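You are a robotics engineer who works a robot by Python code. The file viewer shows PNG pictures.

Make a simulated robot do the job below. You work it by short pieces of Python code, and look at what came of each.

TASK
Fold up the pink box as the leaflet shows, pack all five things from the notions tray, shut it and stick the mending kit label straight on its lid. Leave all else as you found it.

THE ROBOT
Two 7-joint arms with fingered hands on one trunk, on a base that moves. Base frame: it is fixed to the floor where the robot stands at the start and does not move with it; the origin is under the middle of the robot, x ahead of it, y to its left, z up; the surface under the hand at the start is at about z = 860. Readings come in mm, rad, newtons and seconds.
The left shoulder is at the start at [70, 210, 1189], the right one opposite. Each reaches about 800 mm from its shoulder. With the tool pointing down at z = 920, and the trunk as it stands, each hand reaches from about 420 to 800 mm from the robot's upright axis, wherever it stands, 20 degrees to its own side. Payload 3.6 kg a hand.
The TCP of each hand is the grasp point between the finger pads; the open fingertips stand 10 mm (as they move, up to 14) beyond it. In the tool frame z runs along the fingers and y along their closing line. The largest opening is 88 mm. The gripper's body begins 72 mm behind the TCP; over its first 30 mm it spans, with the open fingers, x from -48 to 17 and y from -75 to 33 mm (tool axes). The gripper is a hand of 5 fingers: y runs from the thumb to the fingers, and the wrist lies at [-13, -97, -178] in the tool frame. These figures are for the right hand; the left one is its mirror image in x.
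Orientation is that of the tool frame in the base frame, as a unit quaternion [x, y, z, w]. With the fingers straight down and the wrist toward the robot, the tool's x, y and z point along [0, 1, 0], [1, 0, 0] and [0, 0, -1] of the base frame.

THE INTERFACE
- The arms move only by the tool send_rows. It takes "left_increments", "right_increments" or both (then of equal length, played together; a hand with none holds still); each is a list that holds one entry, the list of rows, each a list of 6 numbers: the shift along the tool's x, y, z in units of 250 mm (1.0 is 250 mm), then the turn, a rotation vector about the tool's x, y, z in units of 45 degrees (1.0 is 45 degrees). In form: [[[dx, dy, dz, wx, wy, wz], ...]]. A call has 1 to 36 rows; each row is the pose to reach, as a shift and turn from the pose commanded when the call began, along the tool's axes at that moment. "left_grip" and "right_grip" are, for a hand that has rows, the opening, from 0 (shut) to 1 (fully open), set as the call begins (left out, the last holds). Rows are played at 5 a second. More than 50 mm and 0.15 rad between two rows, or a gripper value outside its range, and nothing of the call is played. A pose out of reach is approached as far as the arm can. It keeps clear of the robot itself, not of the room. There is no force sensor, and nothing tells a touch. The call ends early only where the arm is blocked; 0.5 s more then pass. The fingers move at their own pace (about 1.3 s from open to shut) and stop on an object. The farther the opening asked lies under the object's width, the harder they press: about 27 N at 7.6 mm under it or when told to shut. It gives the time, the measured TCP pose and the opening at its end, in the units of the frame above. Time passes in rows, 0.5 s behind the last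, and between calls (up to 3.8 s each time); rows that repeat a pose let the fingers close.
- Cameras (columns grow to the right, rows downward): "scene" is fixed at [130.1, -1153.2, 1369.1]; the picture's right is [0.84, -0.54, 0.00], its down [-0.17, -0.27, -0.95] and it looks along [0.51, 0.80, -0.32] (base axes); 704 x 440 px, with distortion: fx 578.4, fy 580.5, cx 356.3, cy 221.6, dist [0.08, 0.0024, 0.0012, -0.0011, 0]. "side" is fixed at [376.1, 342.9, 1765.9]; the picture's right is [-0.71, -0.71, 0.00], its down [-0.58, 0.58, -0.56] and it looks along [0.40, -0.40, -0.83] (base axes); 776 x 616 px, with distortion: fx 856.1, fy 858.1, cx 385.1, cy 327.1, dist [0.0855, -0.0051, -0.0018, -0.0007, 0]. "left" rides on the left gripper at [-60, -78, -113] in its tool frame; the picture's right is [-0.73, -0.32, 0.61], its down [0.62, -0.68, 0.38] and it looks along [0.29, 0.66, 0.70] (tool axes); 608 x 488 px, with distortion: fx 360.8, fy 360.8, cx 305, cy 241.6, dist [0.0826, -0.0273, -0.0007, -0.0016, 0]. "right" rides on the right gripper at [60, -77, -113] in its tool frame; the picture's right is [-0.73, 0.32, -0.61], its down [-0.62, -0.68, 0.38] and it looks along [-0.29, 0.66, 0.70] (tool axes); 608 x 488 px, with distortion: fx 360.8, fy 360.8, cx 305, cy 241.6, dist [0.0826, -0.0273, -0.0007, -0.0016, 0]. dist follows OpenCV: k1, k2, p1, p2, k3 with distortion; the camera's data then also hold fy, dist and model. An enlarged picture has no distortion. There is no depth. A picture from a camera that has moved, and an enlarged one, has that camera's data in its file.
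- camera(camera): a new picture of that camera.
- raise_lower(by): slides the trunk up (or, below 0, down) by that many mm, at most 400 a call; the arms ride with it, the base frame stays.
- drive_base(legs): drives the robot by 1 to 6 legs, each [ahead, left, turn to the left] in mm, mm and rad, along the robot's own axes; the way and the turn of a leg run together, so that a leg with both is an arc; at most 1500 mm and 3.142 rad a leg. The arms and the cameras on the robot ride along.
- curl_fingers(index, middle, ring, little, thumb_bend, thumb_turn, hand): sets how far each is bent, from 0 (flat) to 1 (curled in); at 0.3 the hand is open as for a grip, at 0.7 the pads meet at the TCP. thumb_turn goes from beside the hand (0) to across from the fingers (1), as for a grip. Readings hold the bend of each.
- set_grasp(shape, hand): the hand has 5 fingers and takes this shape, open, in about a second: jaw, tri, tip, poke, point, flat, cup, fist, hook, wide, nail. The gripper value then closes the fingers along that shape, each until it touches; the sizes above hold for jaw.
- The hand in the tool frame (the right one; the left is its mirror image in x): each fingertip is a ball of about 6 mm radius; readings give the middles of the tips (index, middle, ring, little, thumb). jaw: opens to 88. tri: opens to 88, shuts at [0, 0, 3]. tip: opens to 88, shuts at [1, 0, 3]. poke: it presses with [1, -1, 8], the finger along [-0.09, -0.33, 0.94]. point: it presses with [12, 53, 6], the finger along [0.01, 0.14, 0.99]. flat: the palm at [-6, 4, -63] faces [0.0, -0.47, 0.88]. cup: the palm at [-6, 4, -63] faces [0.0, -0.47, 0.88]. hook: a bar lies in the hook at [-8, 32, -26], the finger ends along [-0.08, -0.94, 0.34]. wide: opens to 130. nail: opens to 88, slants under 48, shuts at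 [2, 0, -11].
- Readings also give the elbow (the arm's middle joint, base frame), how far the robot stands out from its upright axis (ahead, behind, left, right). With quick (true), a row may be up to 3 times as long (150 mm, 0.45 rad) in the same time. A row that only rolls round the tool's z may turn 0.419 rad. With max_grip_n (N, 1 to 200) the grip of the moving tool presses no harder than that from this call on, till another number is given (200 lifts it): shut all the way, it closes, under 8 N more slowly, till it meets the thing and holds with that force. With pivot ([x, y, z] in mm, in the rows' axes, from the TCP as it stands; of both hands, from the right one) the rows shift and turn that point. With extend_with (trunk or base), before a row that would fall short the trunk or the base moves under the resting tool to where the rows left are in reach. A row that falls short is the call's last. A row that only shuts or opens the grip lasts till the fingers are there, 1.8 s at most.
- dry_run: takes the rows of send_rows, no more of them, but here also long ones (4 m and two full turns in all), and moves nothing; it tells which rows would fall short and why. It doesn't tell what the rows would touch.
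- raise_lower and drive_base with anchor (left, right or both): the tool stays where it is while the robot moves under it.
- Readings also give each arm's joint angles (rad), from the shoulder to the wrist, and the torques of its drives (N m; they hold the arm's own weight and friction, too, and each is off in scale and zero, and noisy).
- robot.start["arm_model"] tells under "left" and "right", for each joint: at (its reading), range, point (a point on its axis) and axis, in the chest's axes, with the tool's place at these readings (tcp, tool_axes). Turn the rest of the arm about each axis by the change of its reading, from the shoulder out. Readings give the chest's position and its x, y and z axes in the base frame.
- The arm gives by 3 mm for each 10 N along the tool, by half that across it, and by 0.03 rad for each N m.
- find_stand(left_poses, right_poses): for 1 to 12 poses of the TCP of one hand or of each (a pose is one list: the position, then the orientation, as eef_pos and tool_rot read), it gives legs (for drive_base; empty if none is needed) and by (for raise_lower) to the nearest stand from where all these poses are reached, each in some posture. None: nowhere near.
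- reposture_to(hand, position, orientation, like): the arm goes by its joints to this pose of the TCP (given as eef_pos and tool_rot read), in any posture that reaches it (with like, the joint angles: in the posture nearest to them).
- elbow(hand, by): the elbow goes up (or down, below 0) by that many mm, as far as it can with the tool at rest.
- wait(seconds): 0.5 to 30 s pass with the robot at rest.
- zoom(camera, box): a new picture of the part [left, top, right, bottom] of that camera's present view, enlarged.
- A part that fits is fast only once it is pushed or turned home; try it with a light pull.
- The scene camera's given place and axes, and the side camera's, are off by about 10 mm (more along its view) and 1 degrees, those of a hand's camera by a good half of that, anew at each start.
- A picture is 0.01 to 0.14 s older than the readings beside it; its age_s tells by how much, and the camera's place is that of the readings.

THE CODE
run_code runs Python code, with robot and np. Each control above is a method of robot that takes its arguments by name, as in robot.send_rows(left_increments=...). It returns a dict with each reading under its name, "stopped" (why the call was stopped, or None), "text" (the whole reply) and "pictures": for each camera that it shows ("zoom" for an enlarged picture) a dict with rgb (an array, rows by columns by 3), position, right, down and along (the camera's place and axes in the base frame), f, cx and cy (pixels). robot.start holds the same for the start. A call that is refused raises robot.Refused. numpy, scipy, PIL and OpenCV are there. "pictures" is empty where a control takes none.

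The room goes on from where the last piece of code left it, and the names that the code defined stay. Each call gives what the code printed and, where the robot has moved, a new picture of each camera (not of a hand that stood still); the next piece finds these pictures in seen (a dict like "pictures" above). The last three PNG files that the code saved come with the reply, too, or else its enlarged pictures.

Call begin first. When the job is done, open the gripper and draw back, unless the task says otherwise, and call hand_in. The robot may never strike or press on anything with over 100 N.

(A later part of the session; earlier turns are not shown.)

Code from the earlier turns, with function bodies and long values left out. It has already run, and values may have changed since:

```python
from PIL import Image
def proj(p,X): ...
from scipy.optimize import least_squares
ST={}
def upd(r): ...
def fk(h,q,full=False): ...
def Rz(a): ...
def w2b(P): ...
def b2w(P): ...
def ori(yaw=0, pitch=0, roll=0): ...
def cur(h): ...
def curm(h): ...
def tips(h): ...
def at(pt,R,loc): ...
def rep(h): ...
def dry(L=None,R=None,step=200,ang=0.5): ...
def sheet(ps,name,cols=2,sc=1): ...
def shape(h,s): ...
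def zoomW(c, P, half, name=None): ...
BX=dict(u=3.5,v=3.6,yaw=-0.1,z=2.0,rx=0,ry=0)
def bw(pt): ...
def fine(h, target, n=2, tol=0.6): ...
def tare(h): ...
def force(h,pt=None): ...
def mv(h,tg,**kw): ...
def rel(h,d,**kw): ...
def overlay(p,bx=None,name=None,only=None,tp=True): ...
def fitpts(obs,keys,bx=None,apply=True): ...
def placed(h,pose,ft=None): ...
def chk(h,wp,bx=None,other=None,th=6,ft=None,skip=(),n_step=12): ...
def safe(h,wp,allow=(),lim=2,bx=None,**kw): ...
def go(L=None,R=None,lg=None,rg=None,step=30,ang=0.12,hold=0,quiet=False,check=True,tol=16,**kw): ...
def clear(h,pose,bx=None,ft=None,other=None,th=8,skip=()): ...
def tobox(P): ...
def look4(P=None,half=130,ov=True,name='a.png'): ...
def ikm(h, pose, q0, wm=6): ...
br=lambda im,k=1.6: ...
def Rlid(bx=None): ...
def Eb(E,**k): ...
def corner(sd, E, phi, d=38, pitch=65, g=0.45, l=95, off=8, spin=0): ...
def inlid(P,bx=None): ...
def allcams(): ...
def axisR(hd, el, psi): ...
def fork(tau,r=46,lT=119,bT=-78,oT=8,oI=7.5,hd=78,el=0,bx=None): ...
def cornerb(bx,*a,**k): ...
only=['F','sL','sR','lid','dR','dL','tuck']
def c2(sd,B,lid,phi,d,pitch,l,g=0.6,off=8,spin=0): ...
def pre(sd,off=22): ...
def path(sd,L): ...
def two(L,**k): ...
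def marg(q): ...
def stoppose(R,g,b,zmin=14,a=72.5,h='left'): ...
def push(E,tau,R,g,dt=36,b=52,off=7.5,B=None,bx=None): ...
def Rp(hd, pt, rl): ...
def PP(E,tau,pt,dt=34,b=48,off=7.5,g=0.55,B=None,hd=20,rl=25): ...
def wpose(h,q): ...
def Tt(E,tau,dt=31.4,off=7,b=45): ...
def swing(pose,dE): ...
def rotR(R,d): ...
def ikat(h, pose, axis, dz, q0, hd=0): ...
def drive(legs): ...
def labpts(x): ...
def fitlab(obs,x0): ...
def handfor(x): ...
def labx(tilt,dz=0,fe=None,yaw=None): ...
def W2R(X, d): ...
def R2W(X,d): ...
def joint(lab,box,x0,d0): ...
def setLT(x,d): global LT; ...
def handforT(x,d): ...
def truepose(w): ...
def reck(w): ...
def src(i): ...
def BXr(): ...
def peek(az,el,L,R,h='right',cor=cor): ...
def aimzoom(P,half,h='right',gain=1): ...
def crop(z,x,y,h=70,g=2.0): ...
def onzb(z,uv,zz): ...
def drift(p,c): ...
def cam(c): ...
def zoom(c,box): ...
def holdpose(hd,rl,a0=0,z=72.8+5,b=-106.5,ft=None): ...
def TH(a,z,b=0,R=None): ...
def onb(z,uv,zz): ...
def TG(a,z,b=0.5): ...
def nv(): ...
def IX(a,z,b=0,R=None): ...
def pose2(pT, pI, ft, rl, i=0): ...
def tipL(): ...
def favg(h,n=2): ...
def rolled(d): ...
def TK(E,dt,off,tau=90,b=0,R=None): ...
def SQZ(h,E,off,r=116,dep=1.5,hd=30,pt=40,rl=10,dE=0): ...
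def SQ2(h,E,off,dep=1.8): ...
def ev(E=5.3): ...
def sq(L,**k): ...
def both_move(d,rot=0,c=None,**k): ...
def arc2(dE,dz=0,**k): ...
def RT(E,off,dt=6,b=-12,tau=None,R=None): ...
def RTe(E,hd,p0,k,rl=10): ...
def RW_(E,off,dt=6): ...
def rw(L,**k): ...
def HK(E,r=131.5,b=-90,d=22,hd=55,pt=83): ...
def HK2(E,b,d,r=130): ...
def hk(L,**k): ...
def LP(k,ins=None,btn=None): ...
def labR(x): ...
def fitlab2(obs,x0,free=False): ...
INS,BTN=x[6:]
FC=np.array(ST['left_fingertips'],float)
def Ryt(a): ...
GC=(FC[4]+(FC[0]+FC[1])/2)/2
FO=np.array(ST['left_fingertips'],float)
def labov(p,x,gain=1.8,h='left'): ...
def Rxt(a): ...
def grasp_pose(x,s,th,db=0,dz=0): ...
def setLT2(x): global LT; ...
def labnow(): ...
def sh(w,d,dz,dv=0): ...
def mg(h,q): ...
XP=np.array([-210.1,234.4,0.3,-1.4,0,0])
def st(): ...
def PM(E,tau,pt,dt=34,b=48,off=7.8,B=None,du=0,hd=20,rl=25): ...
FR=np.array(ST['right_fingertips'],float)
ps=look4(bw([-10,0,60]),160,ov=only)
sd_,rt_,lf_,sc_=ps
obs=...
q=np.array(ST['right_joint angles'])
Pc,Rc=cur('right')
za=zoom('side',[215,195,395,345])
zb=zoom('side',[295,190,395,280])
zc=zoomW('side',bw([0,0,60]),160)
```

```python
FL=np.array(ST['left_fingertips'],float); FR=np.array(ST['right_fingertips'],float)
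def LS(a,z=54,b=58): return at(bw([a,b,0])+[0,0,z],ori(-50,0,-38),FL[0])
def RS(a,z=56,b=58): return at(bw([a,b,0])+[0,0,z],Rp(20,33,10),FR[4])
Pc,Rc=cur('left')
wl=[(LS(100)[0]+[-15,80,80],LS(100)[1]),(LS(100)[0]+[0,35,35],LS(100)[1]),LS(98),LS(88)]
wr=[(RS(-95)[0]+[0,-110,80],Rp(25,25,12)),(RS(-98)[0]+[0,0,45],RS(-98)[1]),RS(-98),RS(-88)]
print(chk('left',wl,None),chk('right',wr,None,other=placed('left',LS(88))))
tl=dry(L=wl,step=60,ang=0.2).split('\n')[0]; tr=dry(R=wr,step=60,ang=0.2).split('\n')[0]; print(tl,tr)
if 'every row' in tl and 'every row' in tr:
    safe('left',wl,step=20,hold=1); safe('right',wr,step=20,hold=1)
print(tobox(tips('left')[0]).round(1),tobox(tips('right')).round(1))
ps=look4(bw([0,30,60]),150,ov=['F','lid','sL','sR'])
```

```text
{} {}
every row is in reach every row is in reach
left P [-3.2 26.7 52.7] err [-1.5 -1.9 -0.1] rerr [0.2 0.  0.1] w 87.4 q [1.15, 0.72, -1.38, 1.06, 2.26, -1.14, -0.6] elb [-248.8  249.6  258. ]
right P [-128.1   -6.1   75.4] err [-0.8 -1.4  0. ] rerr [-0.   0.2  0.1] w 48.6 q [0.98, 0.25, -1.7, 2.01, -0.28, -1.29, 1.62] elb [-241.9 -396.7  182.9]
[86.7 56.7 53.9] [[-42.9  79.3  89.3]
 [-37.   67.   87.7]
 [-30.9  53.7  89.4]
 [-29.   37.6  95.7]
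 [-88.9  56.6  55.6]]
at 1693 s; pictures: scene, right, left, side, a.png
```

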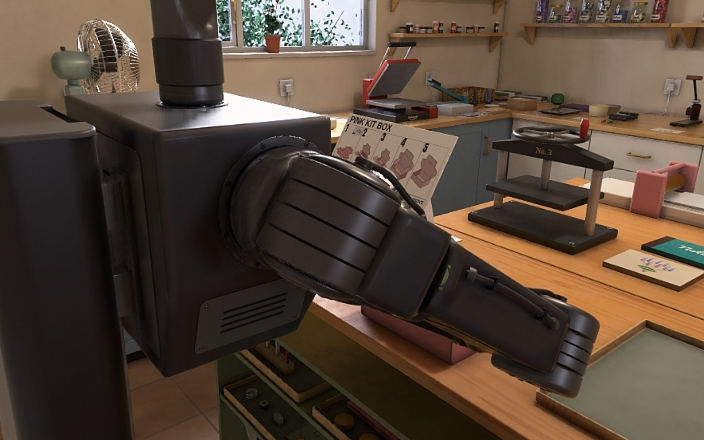

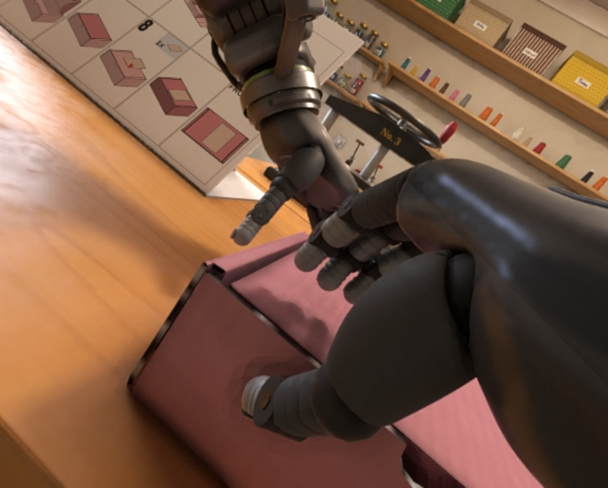

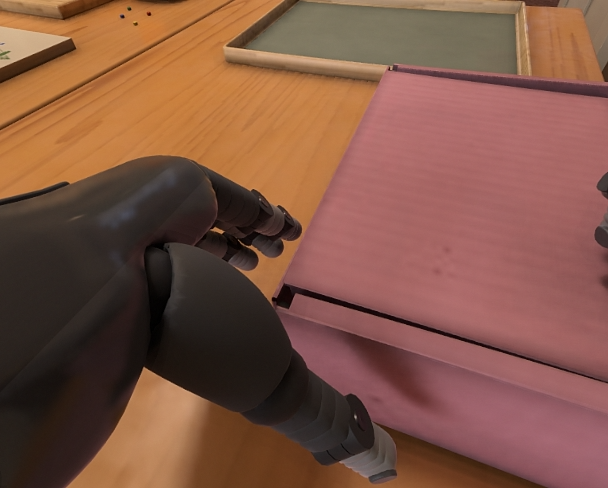

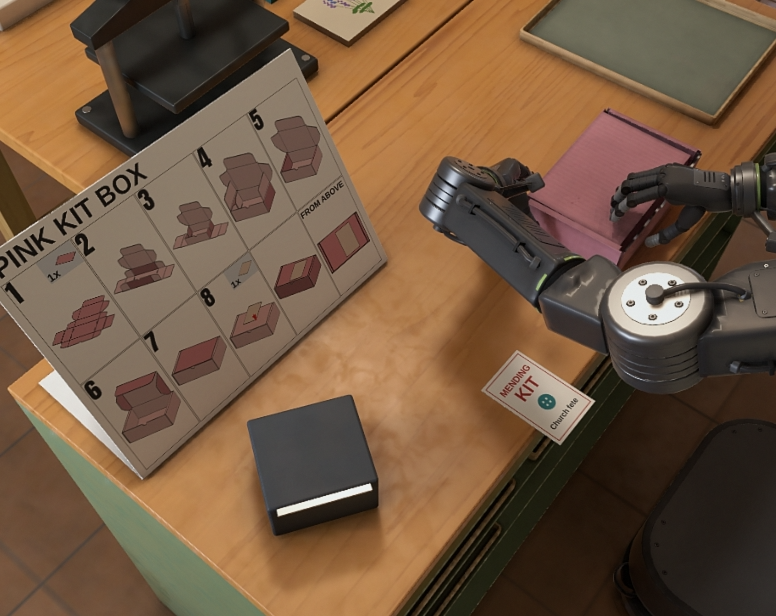

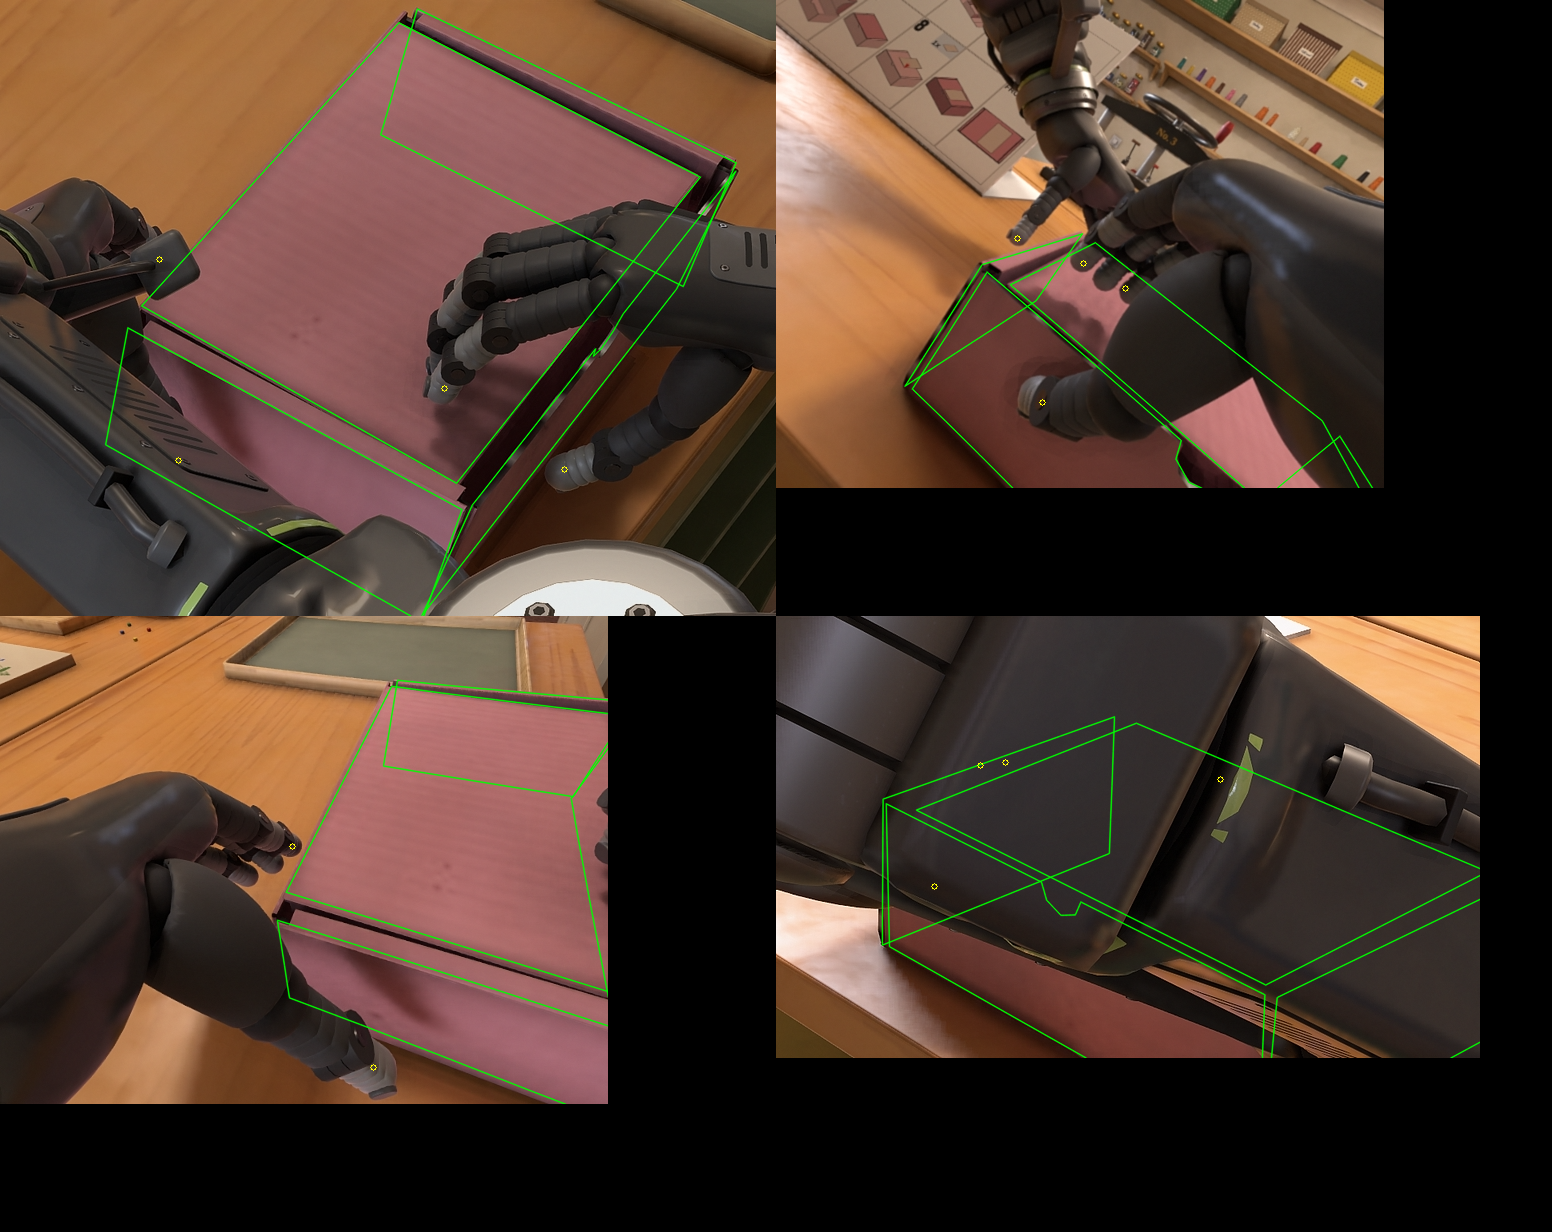

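```python
ea=Rz(BX['yaw'])@[1,0,0]
def both(dl,dr,**kw):
    a=cur('left'); b=cur('right'); go(L=[(a[0]+dl,a[1])],R=[(b[0]+dr,b[1])],quiet=True,**kw)
both(-ea*3,ea*4.5,step=2,hold=1); tare('left'); tare('right')
for k in range(6):
    both(-ea*1.3,ea*1.3,hold=1); fl,fr=force('left'),force('right'); tl,tr=tobox(tips('left')[0]),tobox(tips('right')[4])
    print(fl.round(1),fr.round(1),tl.round(1),tr.round(1),round(tl[0]-tr[0],1))
    if tl[0]-tr[0]<155.5 or (fl[0]-fr[0])/2>4: break
ps=look4(bw([0,30,60]),150,ov=False)
```

```text
[-0.2 -0.1 -0.6] [ 0.2  1.8 -0.8] [83.5 58.9 54.1] [-83.9  57.1  57.6] 167.4
[-0.2 -0.2 -0.1] [ 0.9  1.4 -1.4] [83.  59.1 54.2] [-82.7  57.   56. ] 165.7
[ 0.1 -0.2 -0. ] [-0.5  1.2 -0.3] [81.2 57.  55.2] [-79.7  56.7  56.6] 161.0
[-0.1 -0.3  0.1] [-0.9  1.4 -0.8] [80.8 58.  54. ] [-78.7  57.3  56.1] 159.6
[ 0.3 -0.1 -0.8] [-0.7  1.  -0.6] [79.4 56.8 54.3] [-78.5  57.   56.7] 157.9
[1.5 0.3 0.6] [-1.3  1.7 -1.6] [80.4 56.7 54.1] [-77.   57.3  56.6] 157.4
at 1698 s; pictures: scene, right, left, side, a.png
```

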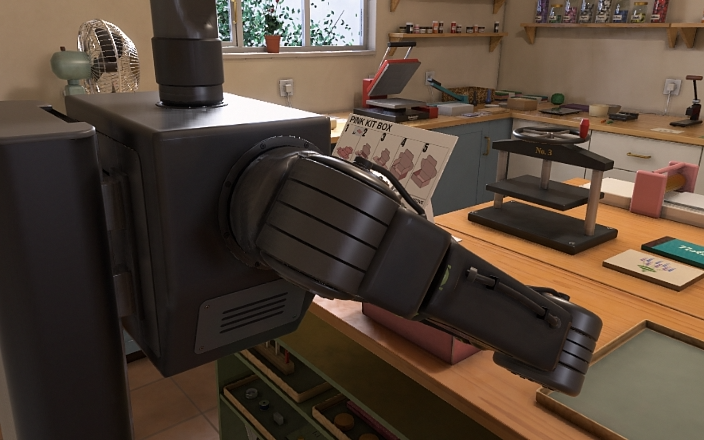

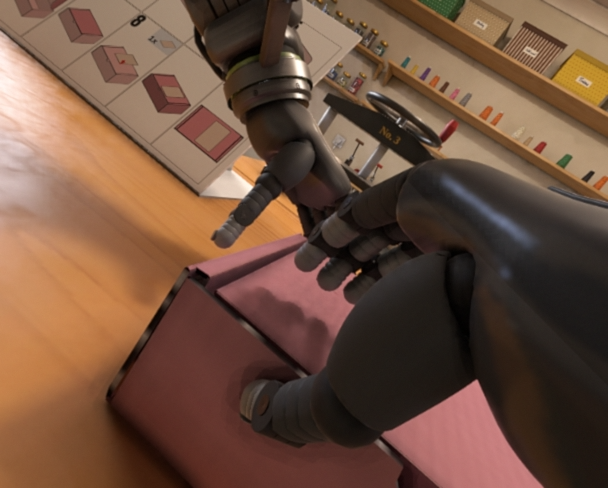

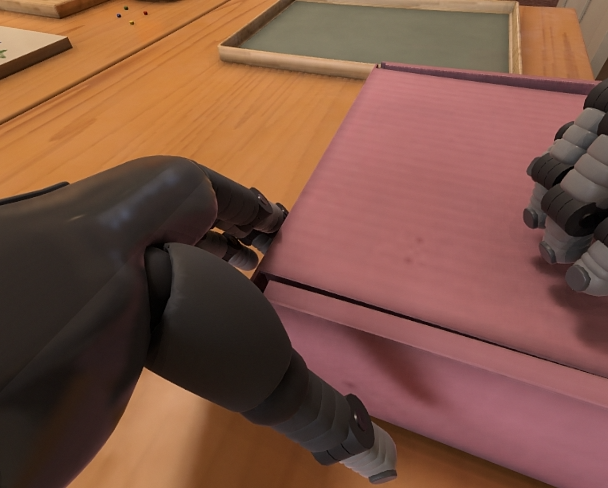

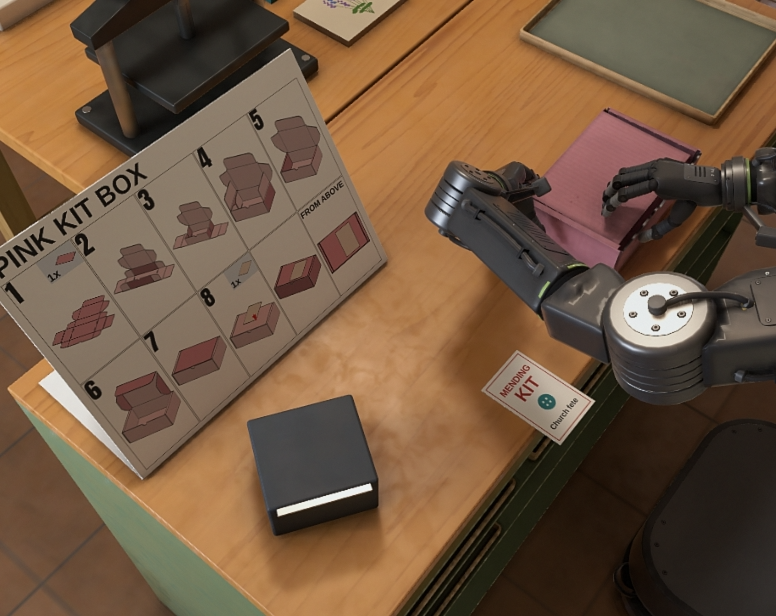

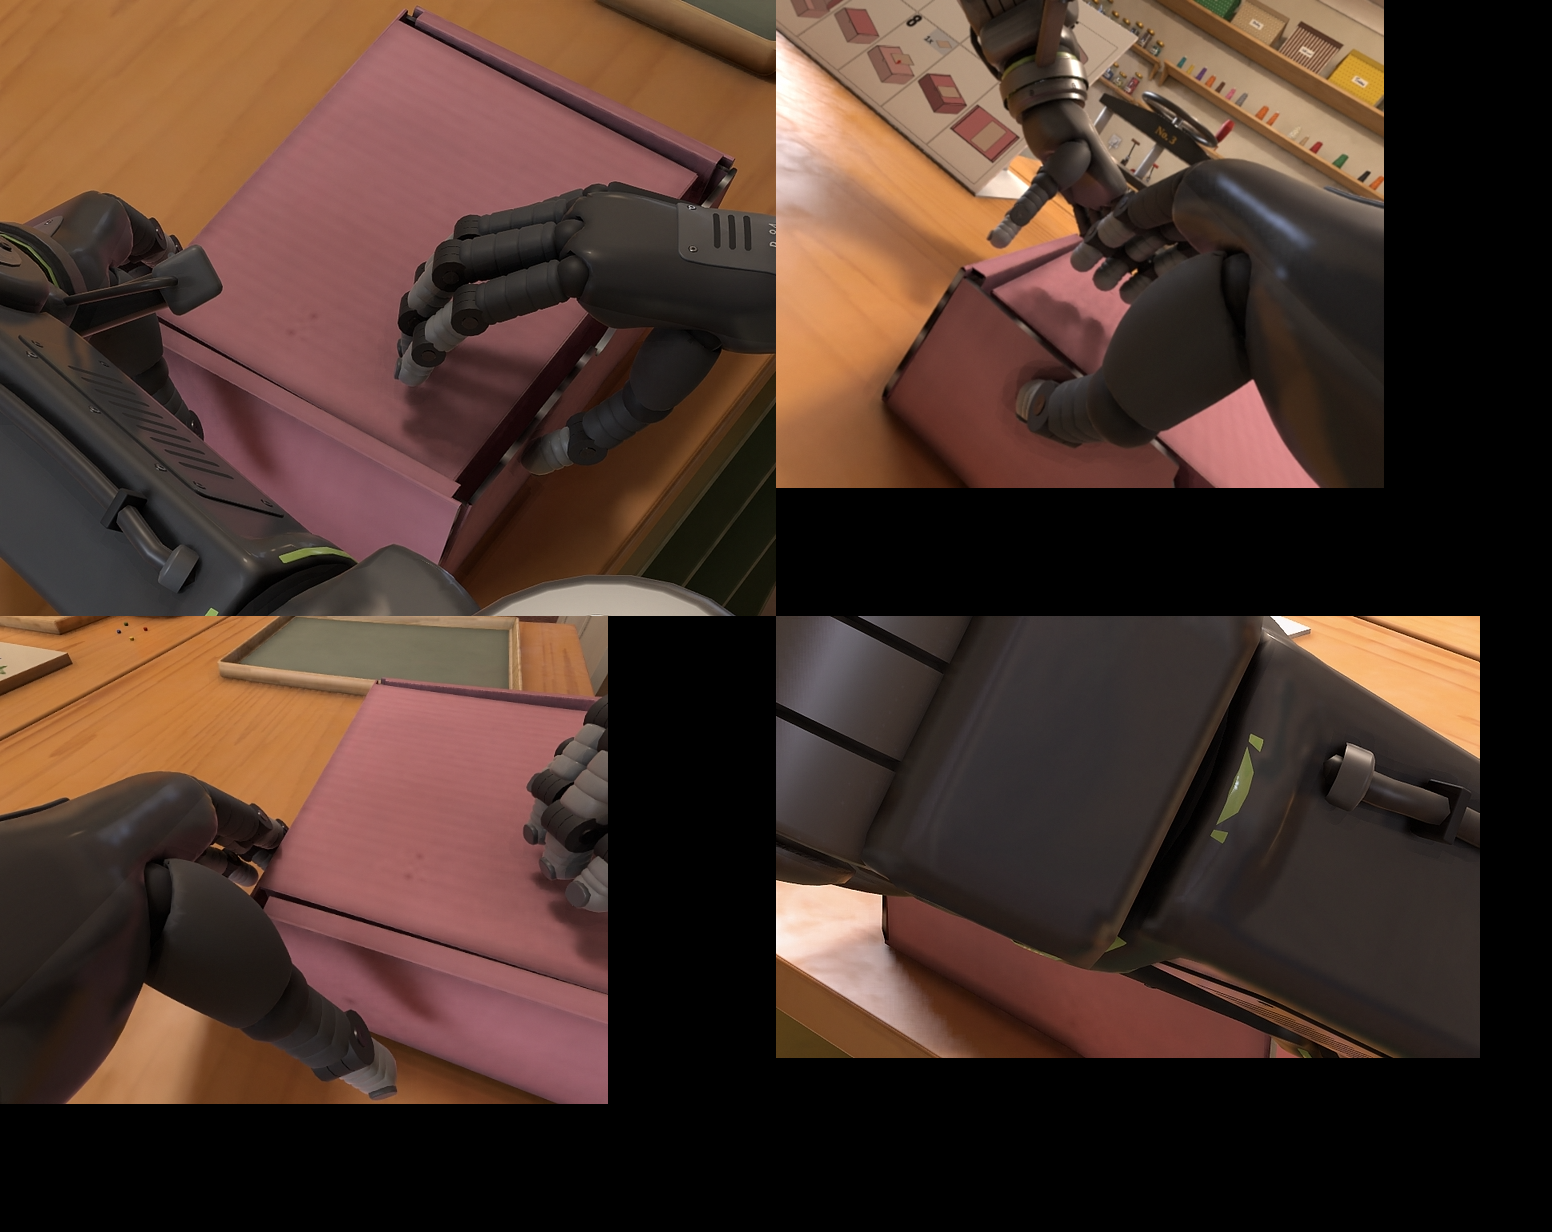

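```python
for k in range(5):
    both(-ea*1.0,ea*1.0,hold=1); fl,fr=force('left'),force('right'); tl,tr=tobox(tips('left')[0]),tobox(tips('right')[4])
    print(fl.round(1),fr.round(1),tl.round(1),tr.round(1),round(tl[0]-tr[0],1))
    if tl[0]-tr[0]<151.5 or (fl[0]-fr[0])/2>4.5: break
ps=look4(bw([0,30,60]),150,ov=False)
```

```text
[ 3.9 -1.   0.3] [-3.9  0.1 -0.5] [76.3 57.3 54.5] [-75.6  56.7  56.3] 151.9
[3.3 0.3 1. ] [-3.2  1.4 -1.6] [77.1 59.1 52.3] [-75.3  57.   56.5] 152.4
[ 3.  -0.1 -0.7] [-2.8  1.5 -1.8] [76.5 55.7 55.8] [-74.9  57.1  57.4] 151.3
at 1702 s; pictures: scene, side, a.png
```

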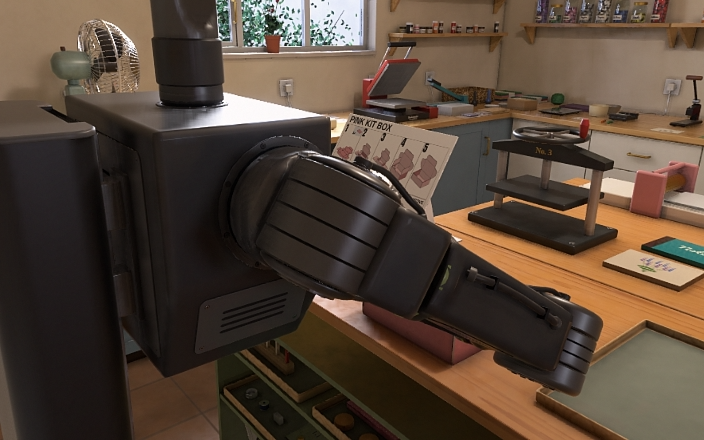

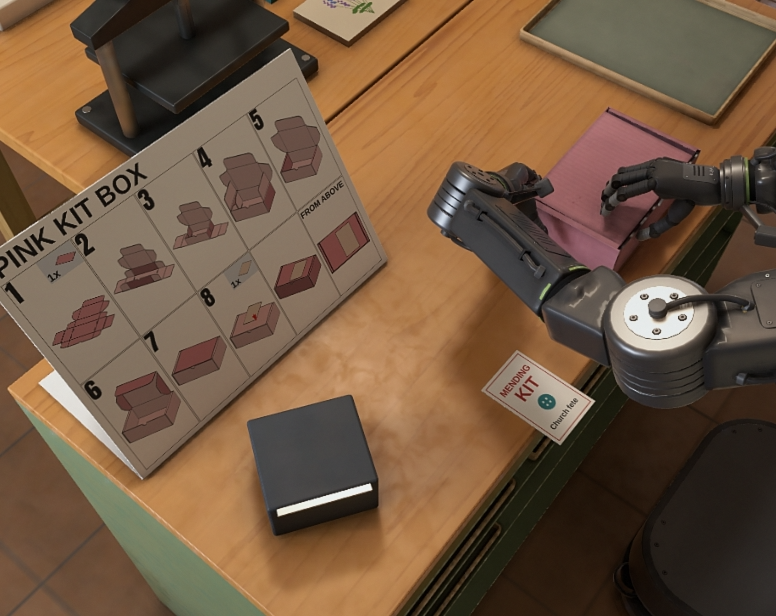

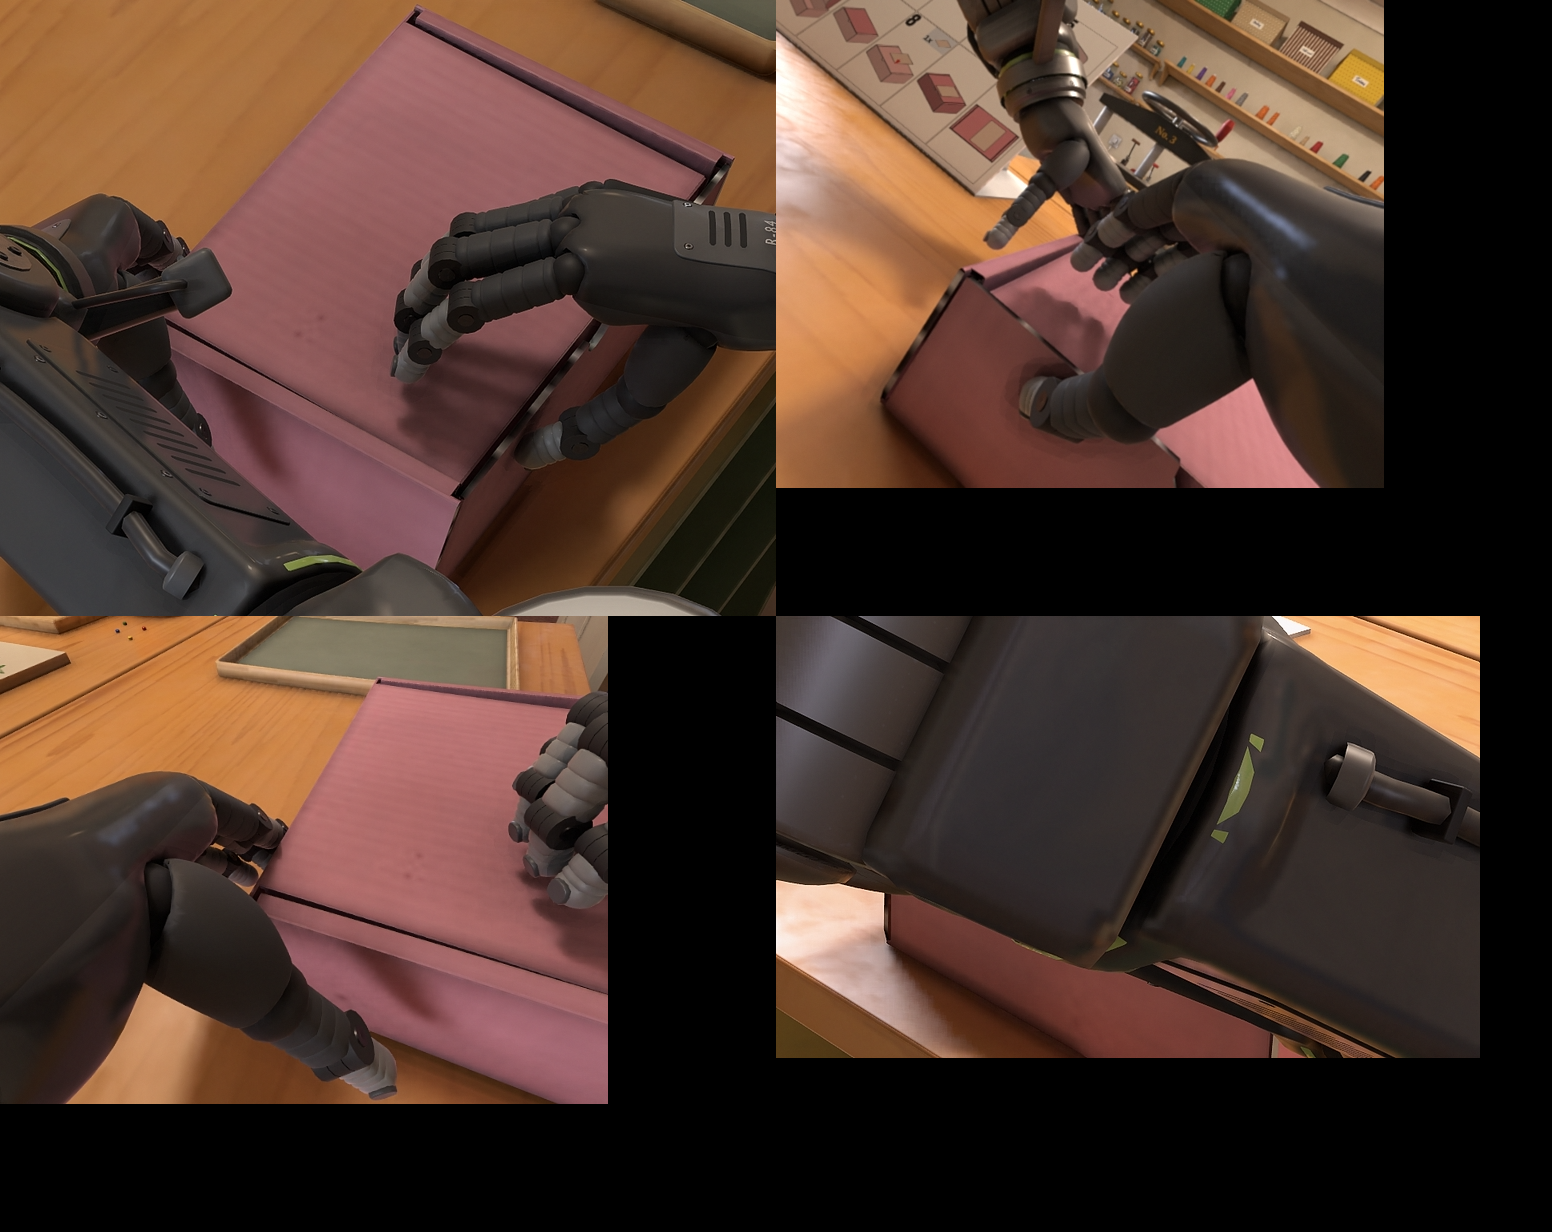

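```python
upd(robot.wait(seconds=15.0))
both(ea*5,-ea*5,step=1.5,hold=1); both(ea*14,-ea*14,step=5,hold=1)
Pc,Rc=cur('right')
safe('right',[(Pc+[-5,0,50],Rc),(Pc+[0,-110,90],Rp(25,25,12)),(np.array([-80,-290,190.]),Rp(35,25,12))],step=25)
Pc,Rc=cur('left')
safe('left',[(Pc+[0,35,35],Rc),(Pc+[-50,110,100],Rc),(np.array([-150,215,130.]),ori(-85,0,0))],step=25)
upd(robot.wait(seconds=3.0))
ps=look4(bw([0,0,60]),150,ov=False)
```

```text
right P [ -80.  -293.   190.6] err [-0.  -3.   0.6] rerr [-0.2 -0.  -0. ] w 48.2 q [1.55, 1.29, -1.73, 2.2, 1.19, -0.34, 0.51] elb [-384.  -633.2  349.5]
left P [-150.8  214.7  131.6] err [-0.8 -0.3  1.6] rerr [ 0.2 -0.2 -0.1] w 87.6 q [1.12, 1.5, -1.24, 1.82, 2.13, -1.23, -1.3] elb [-430.7  382.7  342.4]
at 1730 s; pictures: scene, right, left, side, a.png
```

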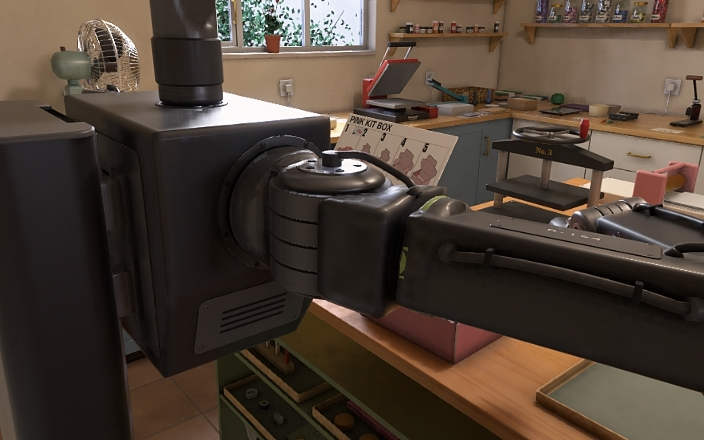

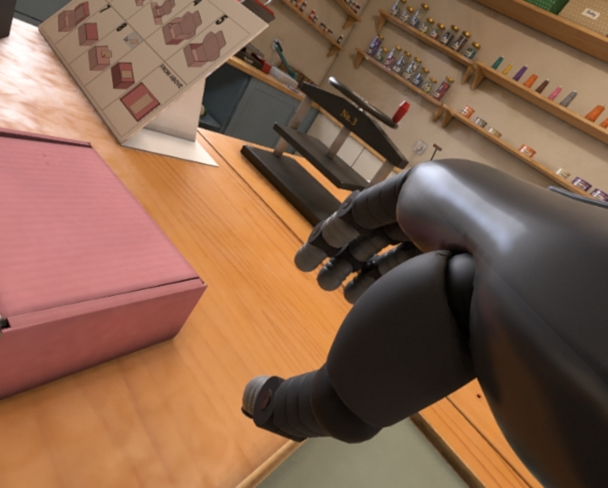

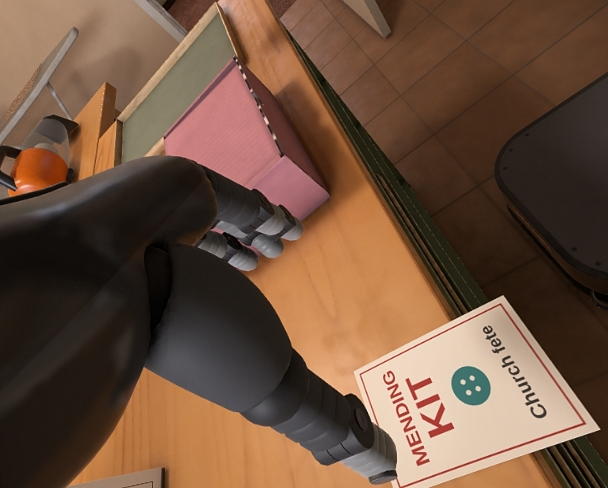

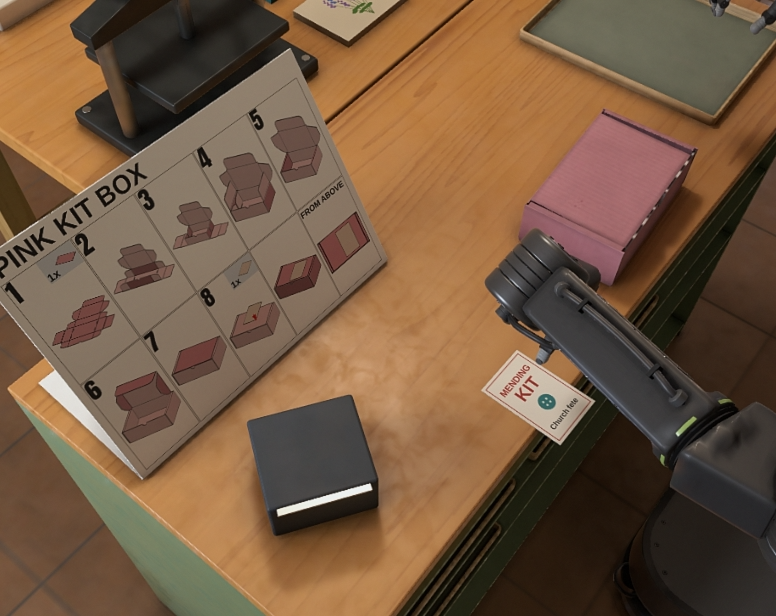

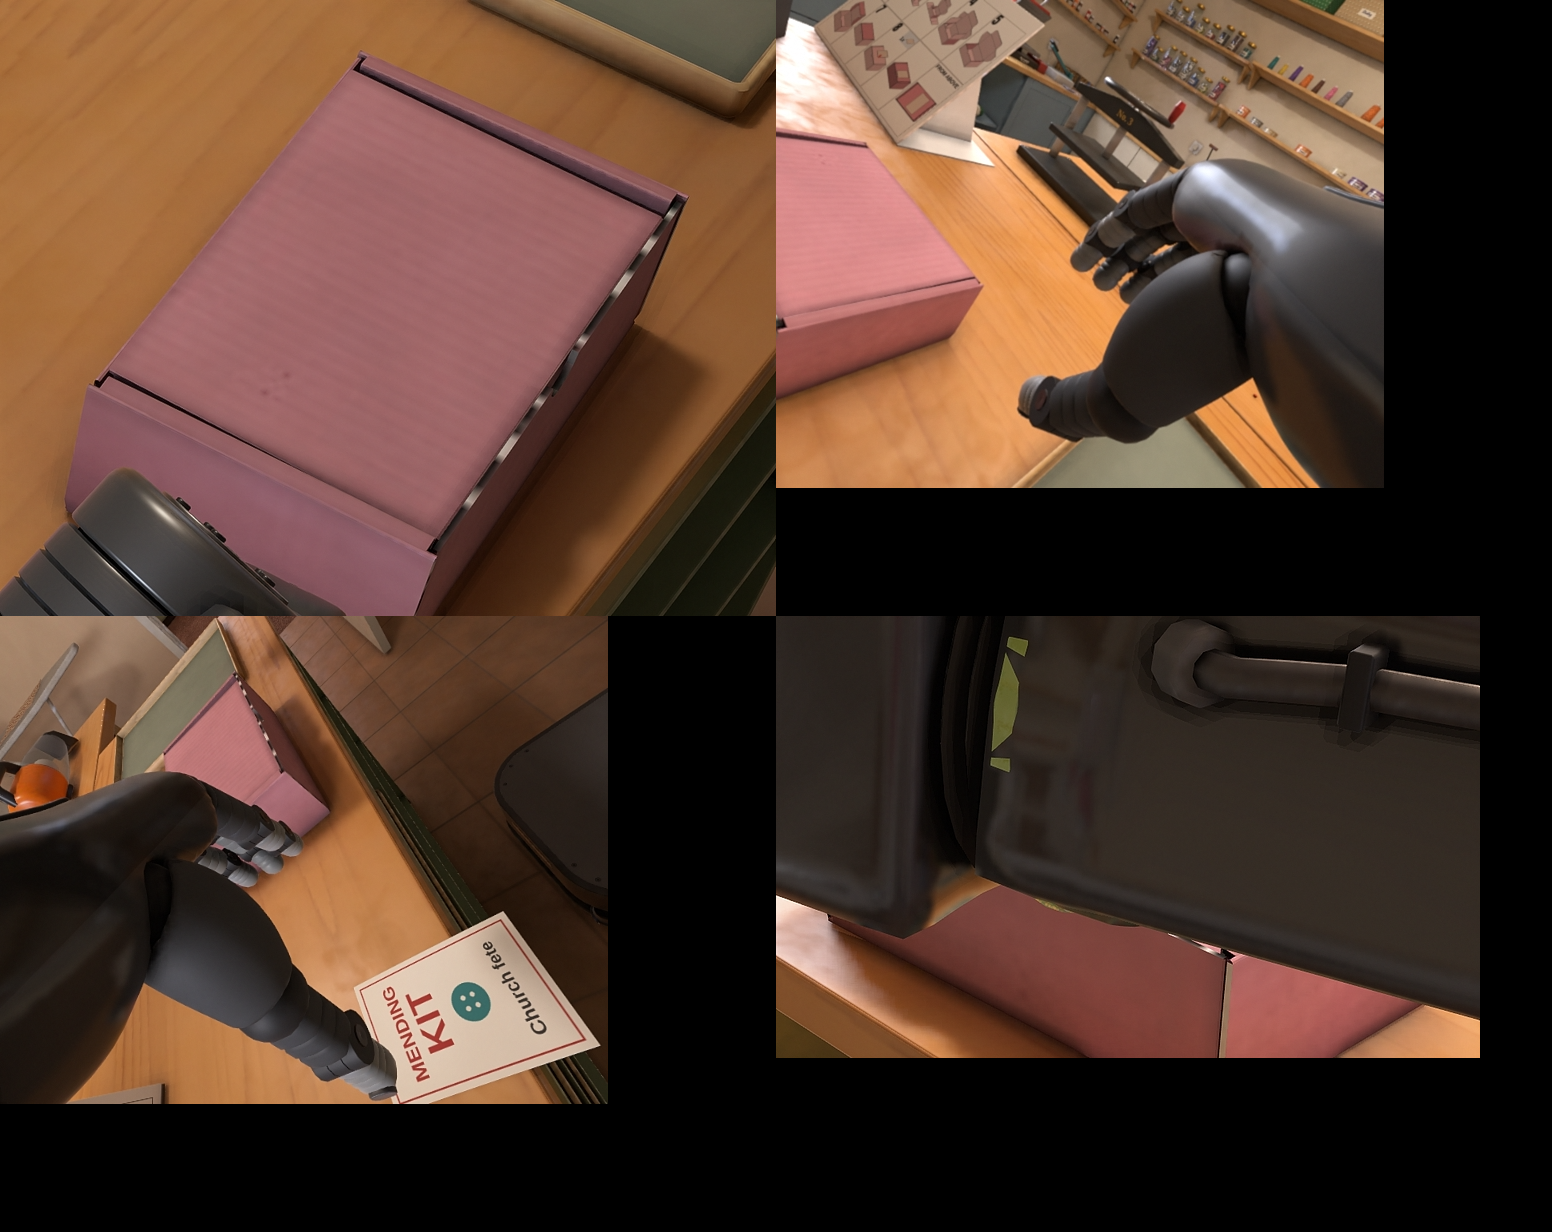

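```python
sd_,rt_,lf_,sc_=ps
obs=[(sd_,'F',(-139,105),(437,549)),(sd_,'F',(-139,-105),(683,204)),(sd_,'sR',(71,-177.5),(361,52)),(sd_,'lid',(139.5,-97),(357,70)),(sd_,'lid',(139.5,97),(107,372)),(sd_,'sL',(71,177.5),(89,385)),(sd_,'sL',(-71,177.5),(434,555)),(sd_,'sR',(-71,-177.5),(688,197)),(sd_,'lid',(275,-97),(661,217)),(sd_,'sL',(71,108),(66,502)),
(rt_,'sR',(71,-177.5),(983-776,286)),(rt_,'sR',(71,-108),(950-776,337)),(rt_,'lid',(139.5,-97),(973-776,277)),(rt_,'sL',(71,177.5),(866-776,143)),
(lf_,'sL',(-71,108),(329,812-616)),(lf_,'sL',(-71,177.5),(283,773-616)),(lf_,'sR',(-71,-177.5),(236,673-616)),
(sc_,'sR',(-71,-177.5),(1230-776,959-616))]
BX.update(B=90,F=90,lid=91.5,tuck=88)
fitpts(obs,['u','v','yaw','B','F','lid'])
zs=zoomW('side',[-153,234,0],90); lf=cam('left'); zl=zoom('left',[330,270,608,488])
sheet([labov(zs,XP,1.3),labov(zl,XP,1.0)],'a.png'); print(zs['rgb'].shape,zl['rgb'].shape)
print(GC,FO,FC); 
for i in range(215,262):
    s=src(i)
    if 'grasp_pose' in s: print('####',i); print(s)
```

```text
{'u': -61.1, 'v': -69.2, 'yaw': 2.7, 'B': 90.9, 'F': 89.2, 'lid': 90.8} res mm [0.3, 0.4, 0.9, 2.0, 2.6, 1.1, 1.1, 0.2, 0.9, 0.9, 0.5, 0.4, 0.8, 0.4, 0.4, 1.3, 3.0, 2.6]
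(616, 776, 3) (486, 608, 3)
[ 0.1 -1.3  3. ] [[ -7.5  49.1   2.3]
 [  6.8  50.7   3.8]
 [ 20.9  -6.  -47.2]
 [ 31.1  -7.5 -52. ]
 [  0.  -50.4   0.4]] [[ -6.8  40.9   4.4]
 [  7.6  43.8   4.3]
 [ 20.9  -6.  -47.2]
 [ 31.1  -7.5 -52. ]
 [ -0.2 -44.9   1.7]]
at 1730 s; pictures: a.png
```

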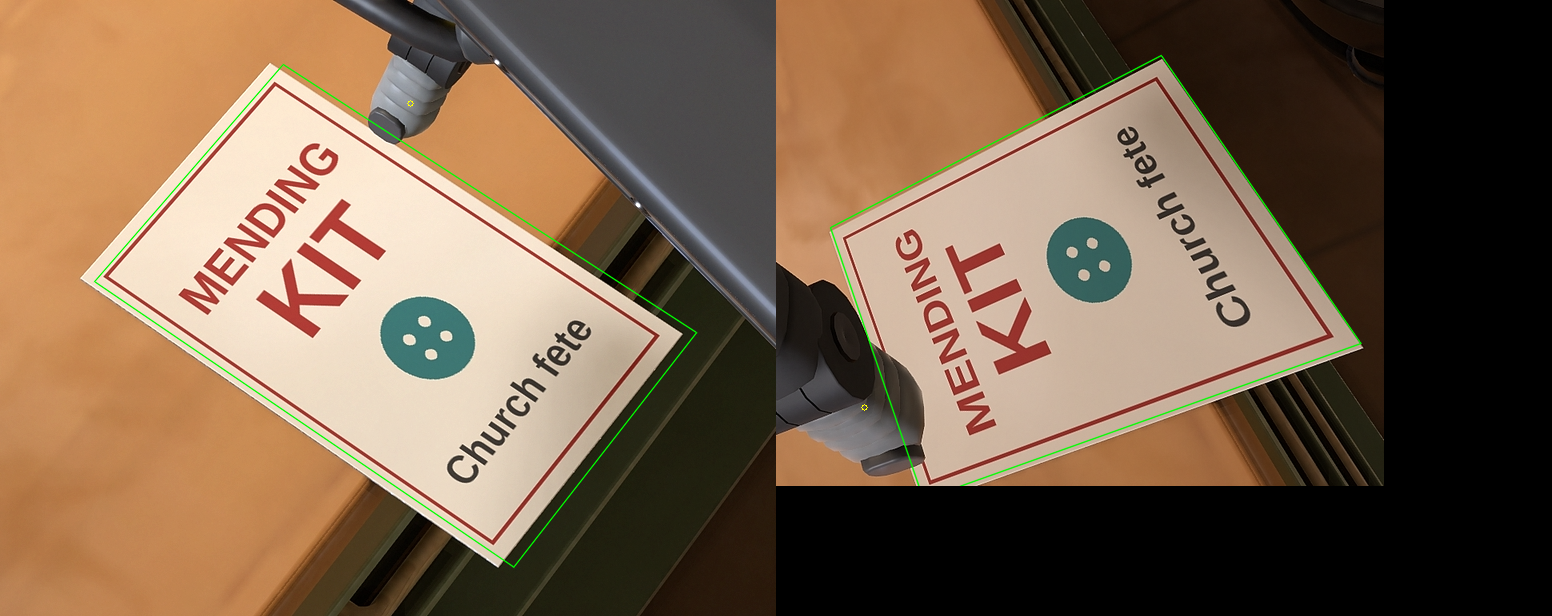

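```python
XP=fitlab2([(zl,0,(829-776+0.5,231)),(zl,3,(1163-776,58)),(zl,2,(1362-776,348)),(zl,4,(843-776,237)),(zl,7,(1157-776,78)),(zl,6,(1333-776,338)),(zl,5,(929-776,482)),(zl,'btn',(1089-776,260))],XP)
XP[2]=0.3; XP[4:]=0
shape('left','tri'); mv('left',cur('left'),lg=1.0,hold=3,quiet=True); FO=np.array(ST['left_fingertips'],float); print(FO)
WG=grasp_pose(XP,15,0,dz=-1.8)
print(((WG[0]+FO[[0,1,4]]@WG[1].T-XP[:3])@labR(XP)).round(1))
wp=[(WG[0]+[0,0,80],WG[1]),(WG[0]+[0,0,22],WG[1])]
t=dry(L=wp+[WG],step=60,ang=0.2).split('\n')[0]; print(t)
go(L=wp,step=15,hold=1); fine('left',wp[-1]); rep('left')
print(((tips('left')[[0,1,4]]-XP[:3])@labR(XP)).round(1))
lf=cam('left'); zs=zoomW('side',[-180,234,0],90)
sheet([labov(lf,XP,1.2),labov(zs,XP,1.3)],'a.png')
```

```text
[-210.01, 235.7, 0.92, -1.42, -0.4, -0.11] [0.3, 0.1, 0.6, 0.3, 0.1, 0.5, 0.2, 0.4]
left tri [0.3, 0.3, 0.92, 0.91, 0.3, 0.97] [[-6.9, 49.6, 2.1], [6.7, 50.2, 4.6], [21.2, -5.9, -41.2], [31.4, -8.1, -46.6], [1.1, -50.3, 0.9]] 88.1
[[ -6.9  49.6   2.1]
 [  6.7  50.2   4.6]
 [ 21.1  -6.  -46.5]
 [ 31.1  -6.9 -51.9]
 [  1.1 -50.3   0.9]]
[[  8.  -50.8   0.6]
 [ 21.6 -51.5  -1.8]
 [ 16.   49.1  -1.1]]
every row is in reach
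left P [-196.2  235.7   25.8] err [-1.1  1.5  2.2] rerr [ 0.2 -0.1 -0.2] w 88.1 q [0.91, 1.52, -1.38, 1.75, 2.21, -1.06, -1.69] elb [-440.1  380.8  332.6]
left P [-195.   233.7   22.6] err [-0.8  0.9  0.4] rerr [ 0.2 -0.1 -0.2] w 88.1 q [0.9, 1.51, -1.38, 1.75, 2.2, -1.06, -1.69] elb [-439.   380.8  332. ]
[[  8.  -51.2  21.5]
 [ 21.6 -51.9  19. ]
 [ 16.3  48.6  20.1]]
at 1736 s; pictures: scene, left, side, a.png
```

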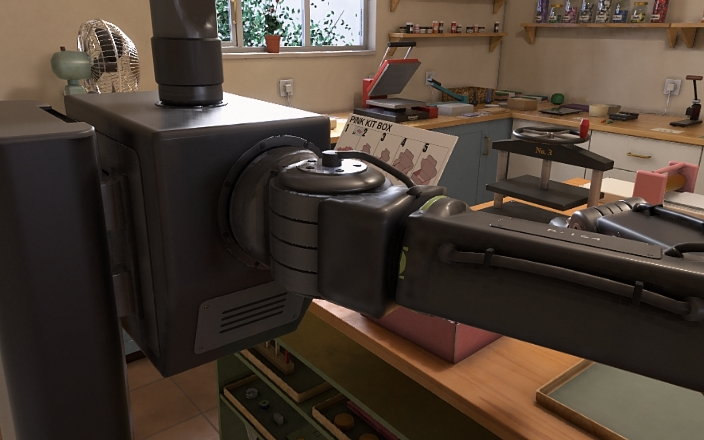

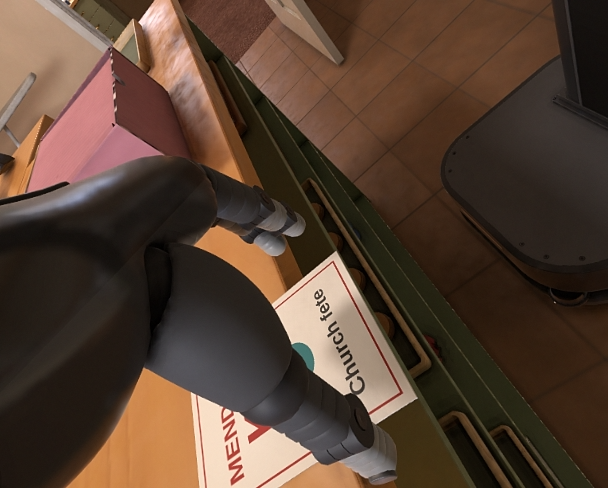

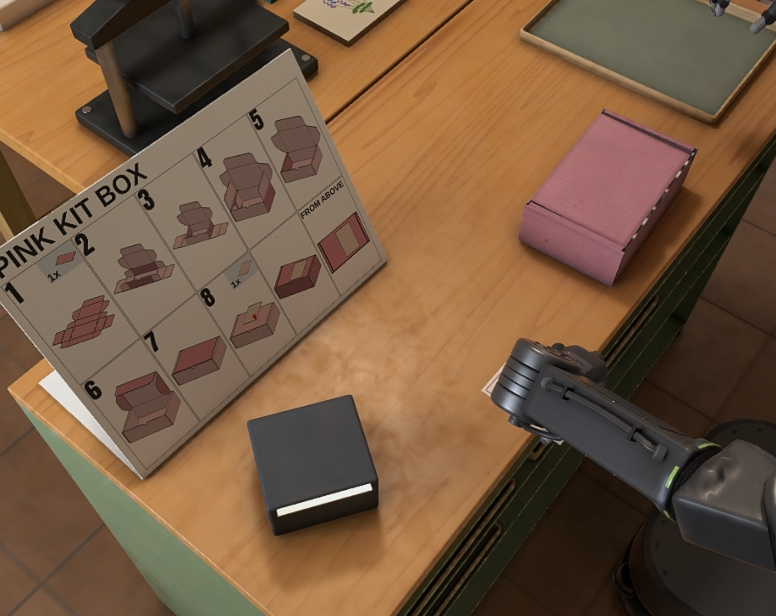

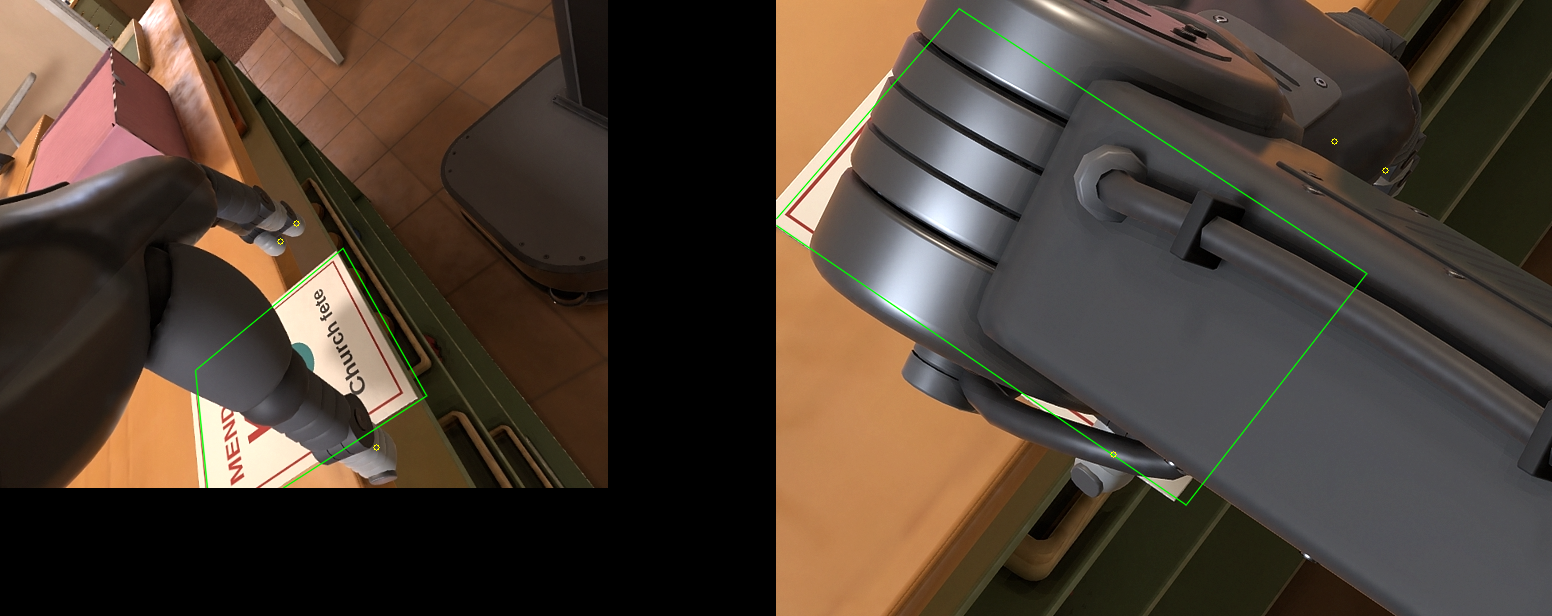

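```python
zl=zoom('left',[170,230,480,480]); im=labov(zl,XP,1.0); Image.fromarray(im).save('a.png')
X2=fitlab2([(lf,3,(336,251)),(lf,2,(417,397)),(lf,7,(333,262)),(lf,6,(403,393))],XP)
def fitflat(obs,x0,z):
    def res(y):
        x=np.r_[y[0],y[1],z,y[2],0,0]; o=[]
        for p,k,uv in obs:
            X=w2b(labR(x)@LP(k,INS,BTN)+x[:3]); o.append((proj(p,X)[0]-uv)/p['f']*np.dot(X-p['position'],p['along']))
        return np.ravel(o)
    s=least_squares(res,[x0[0],x0[1],x0[3]]); print(s.x.round(1),np.linalg.norm(s.fun.reshape(-1,2),axis=1).round(1)); return np.r_[s.x[0],s.x[1],z,s.x[2],0,0]
X2=fitflat([(lf,3,(336,251)),(lf,2,(417,397)),(lf,7,(333,262)),(lf,6,(403,393))],XP,0.3)
```

```text
[-207.58, 236.18, 3.94, -0.02, 7.68, 1.99] [0.1, 0.2, 0.2, 0.3]
[-206.5  234.7   -1. ] [0.2 0.2 0.1 0.5]
at 1736 s; pictures: a.png
```

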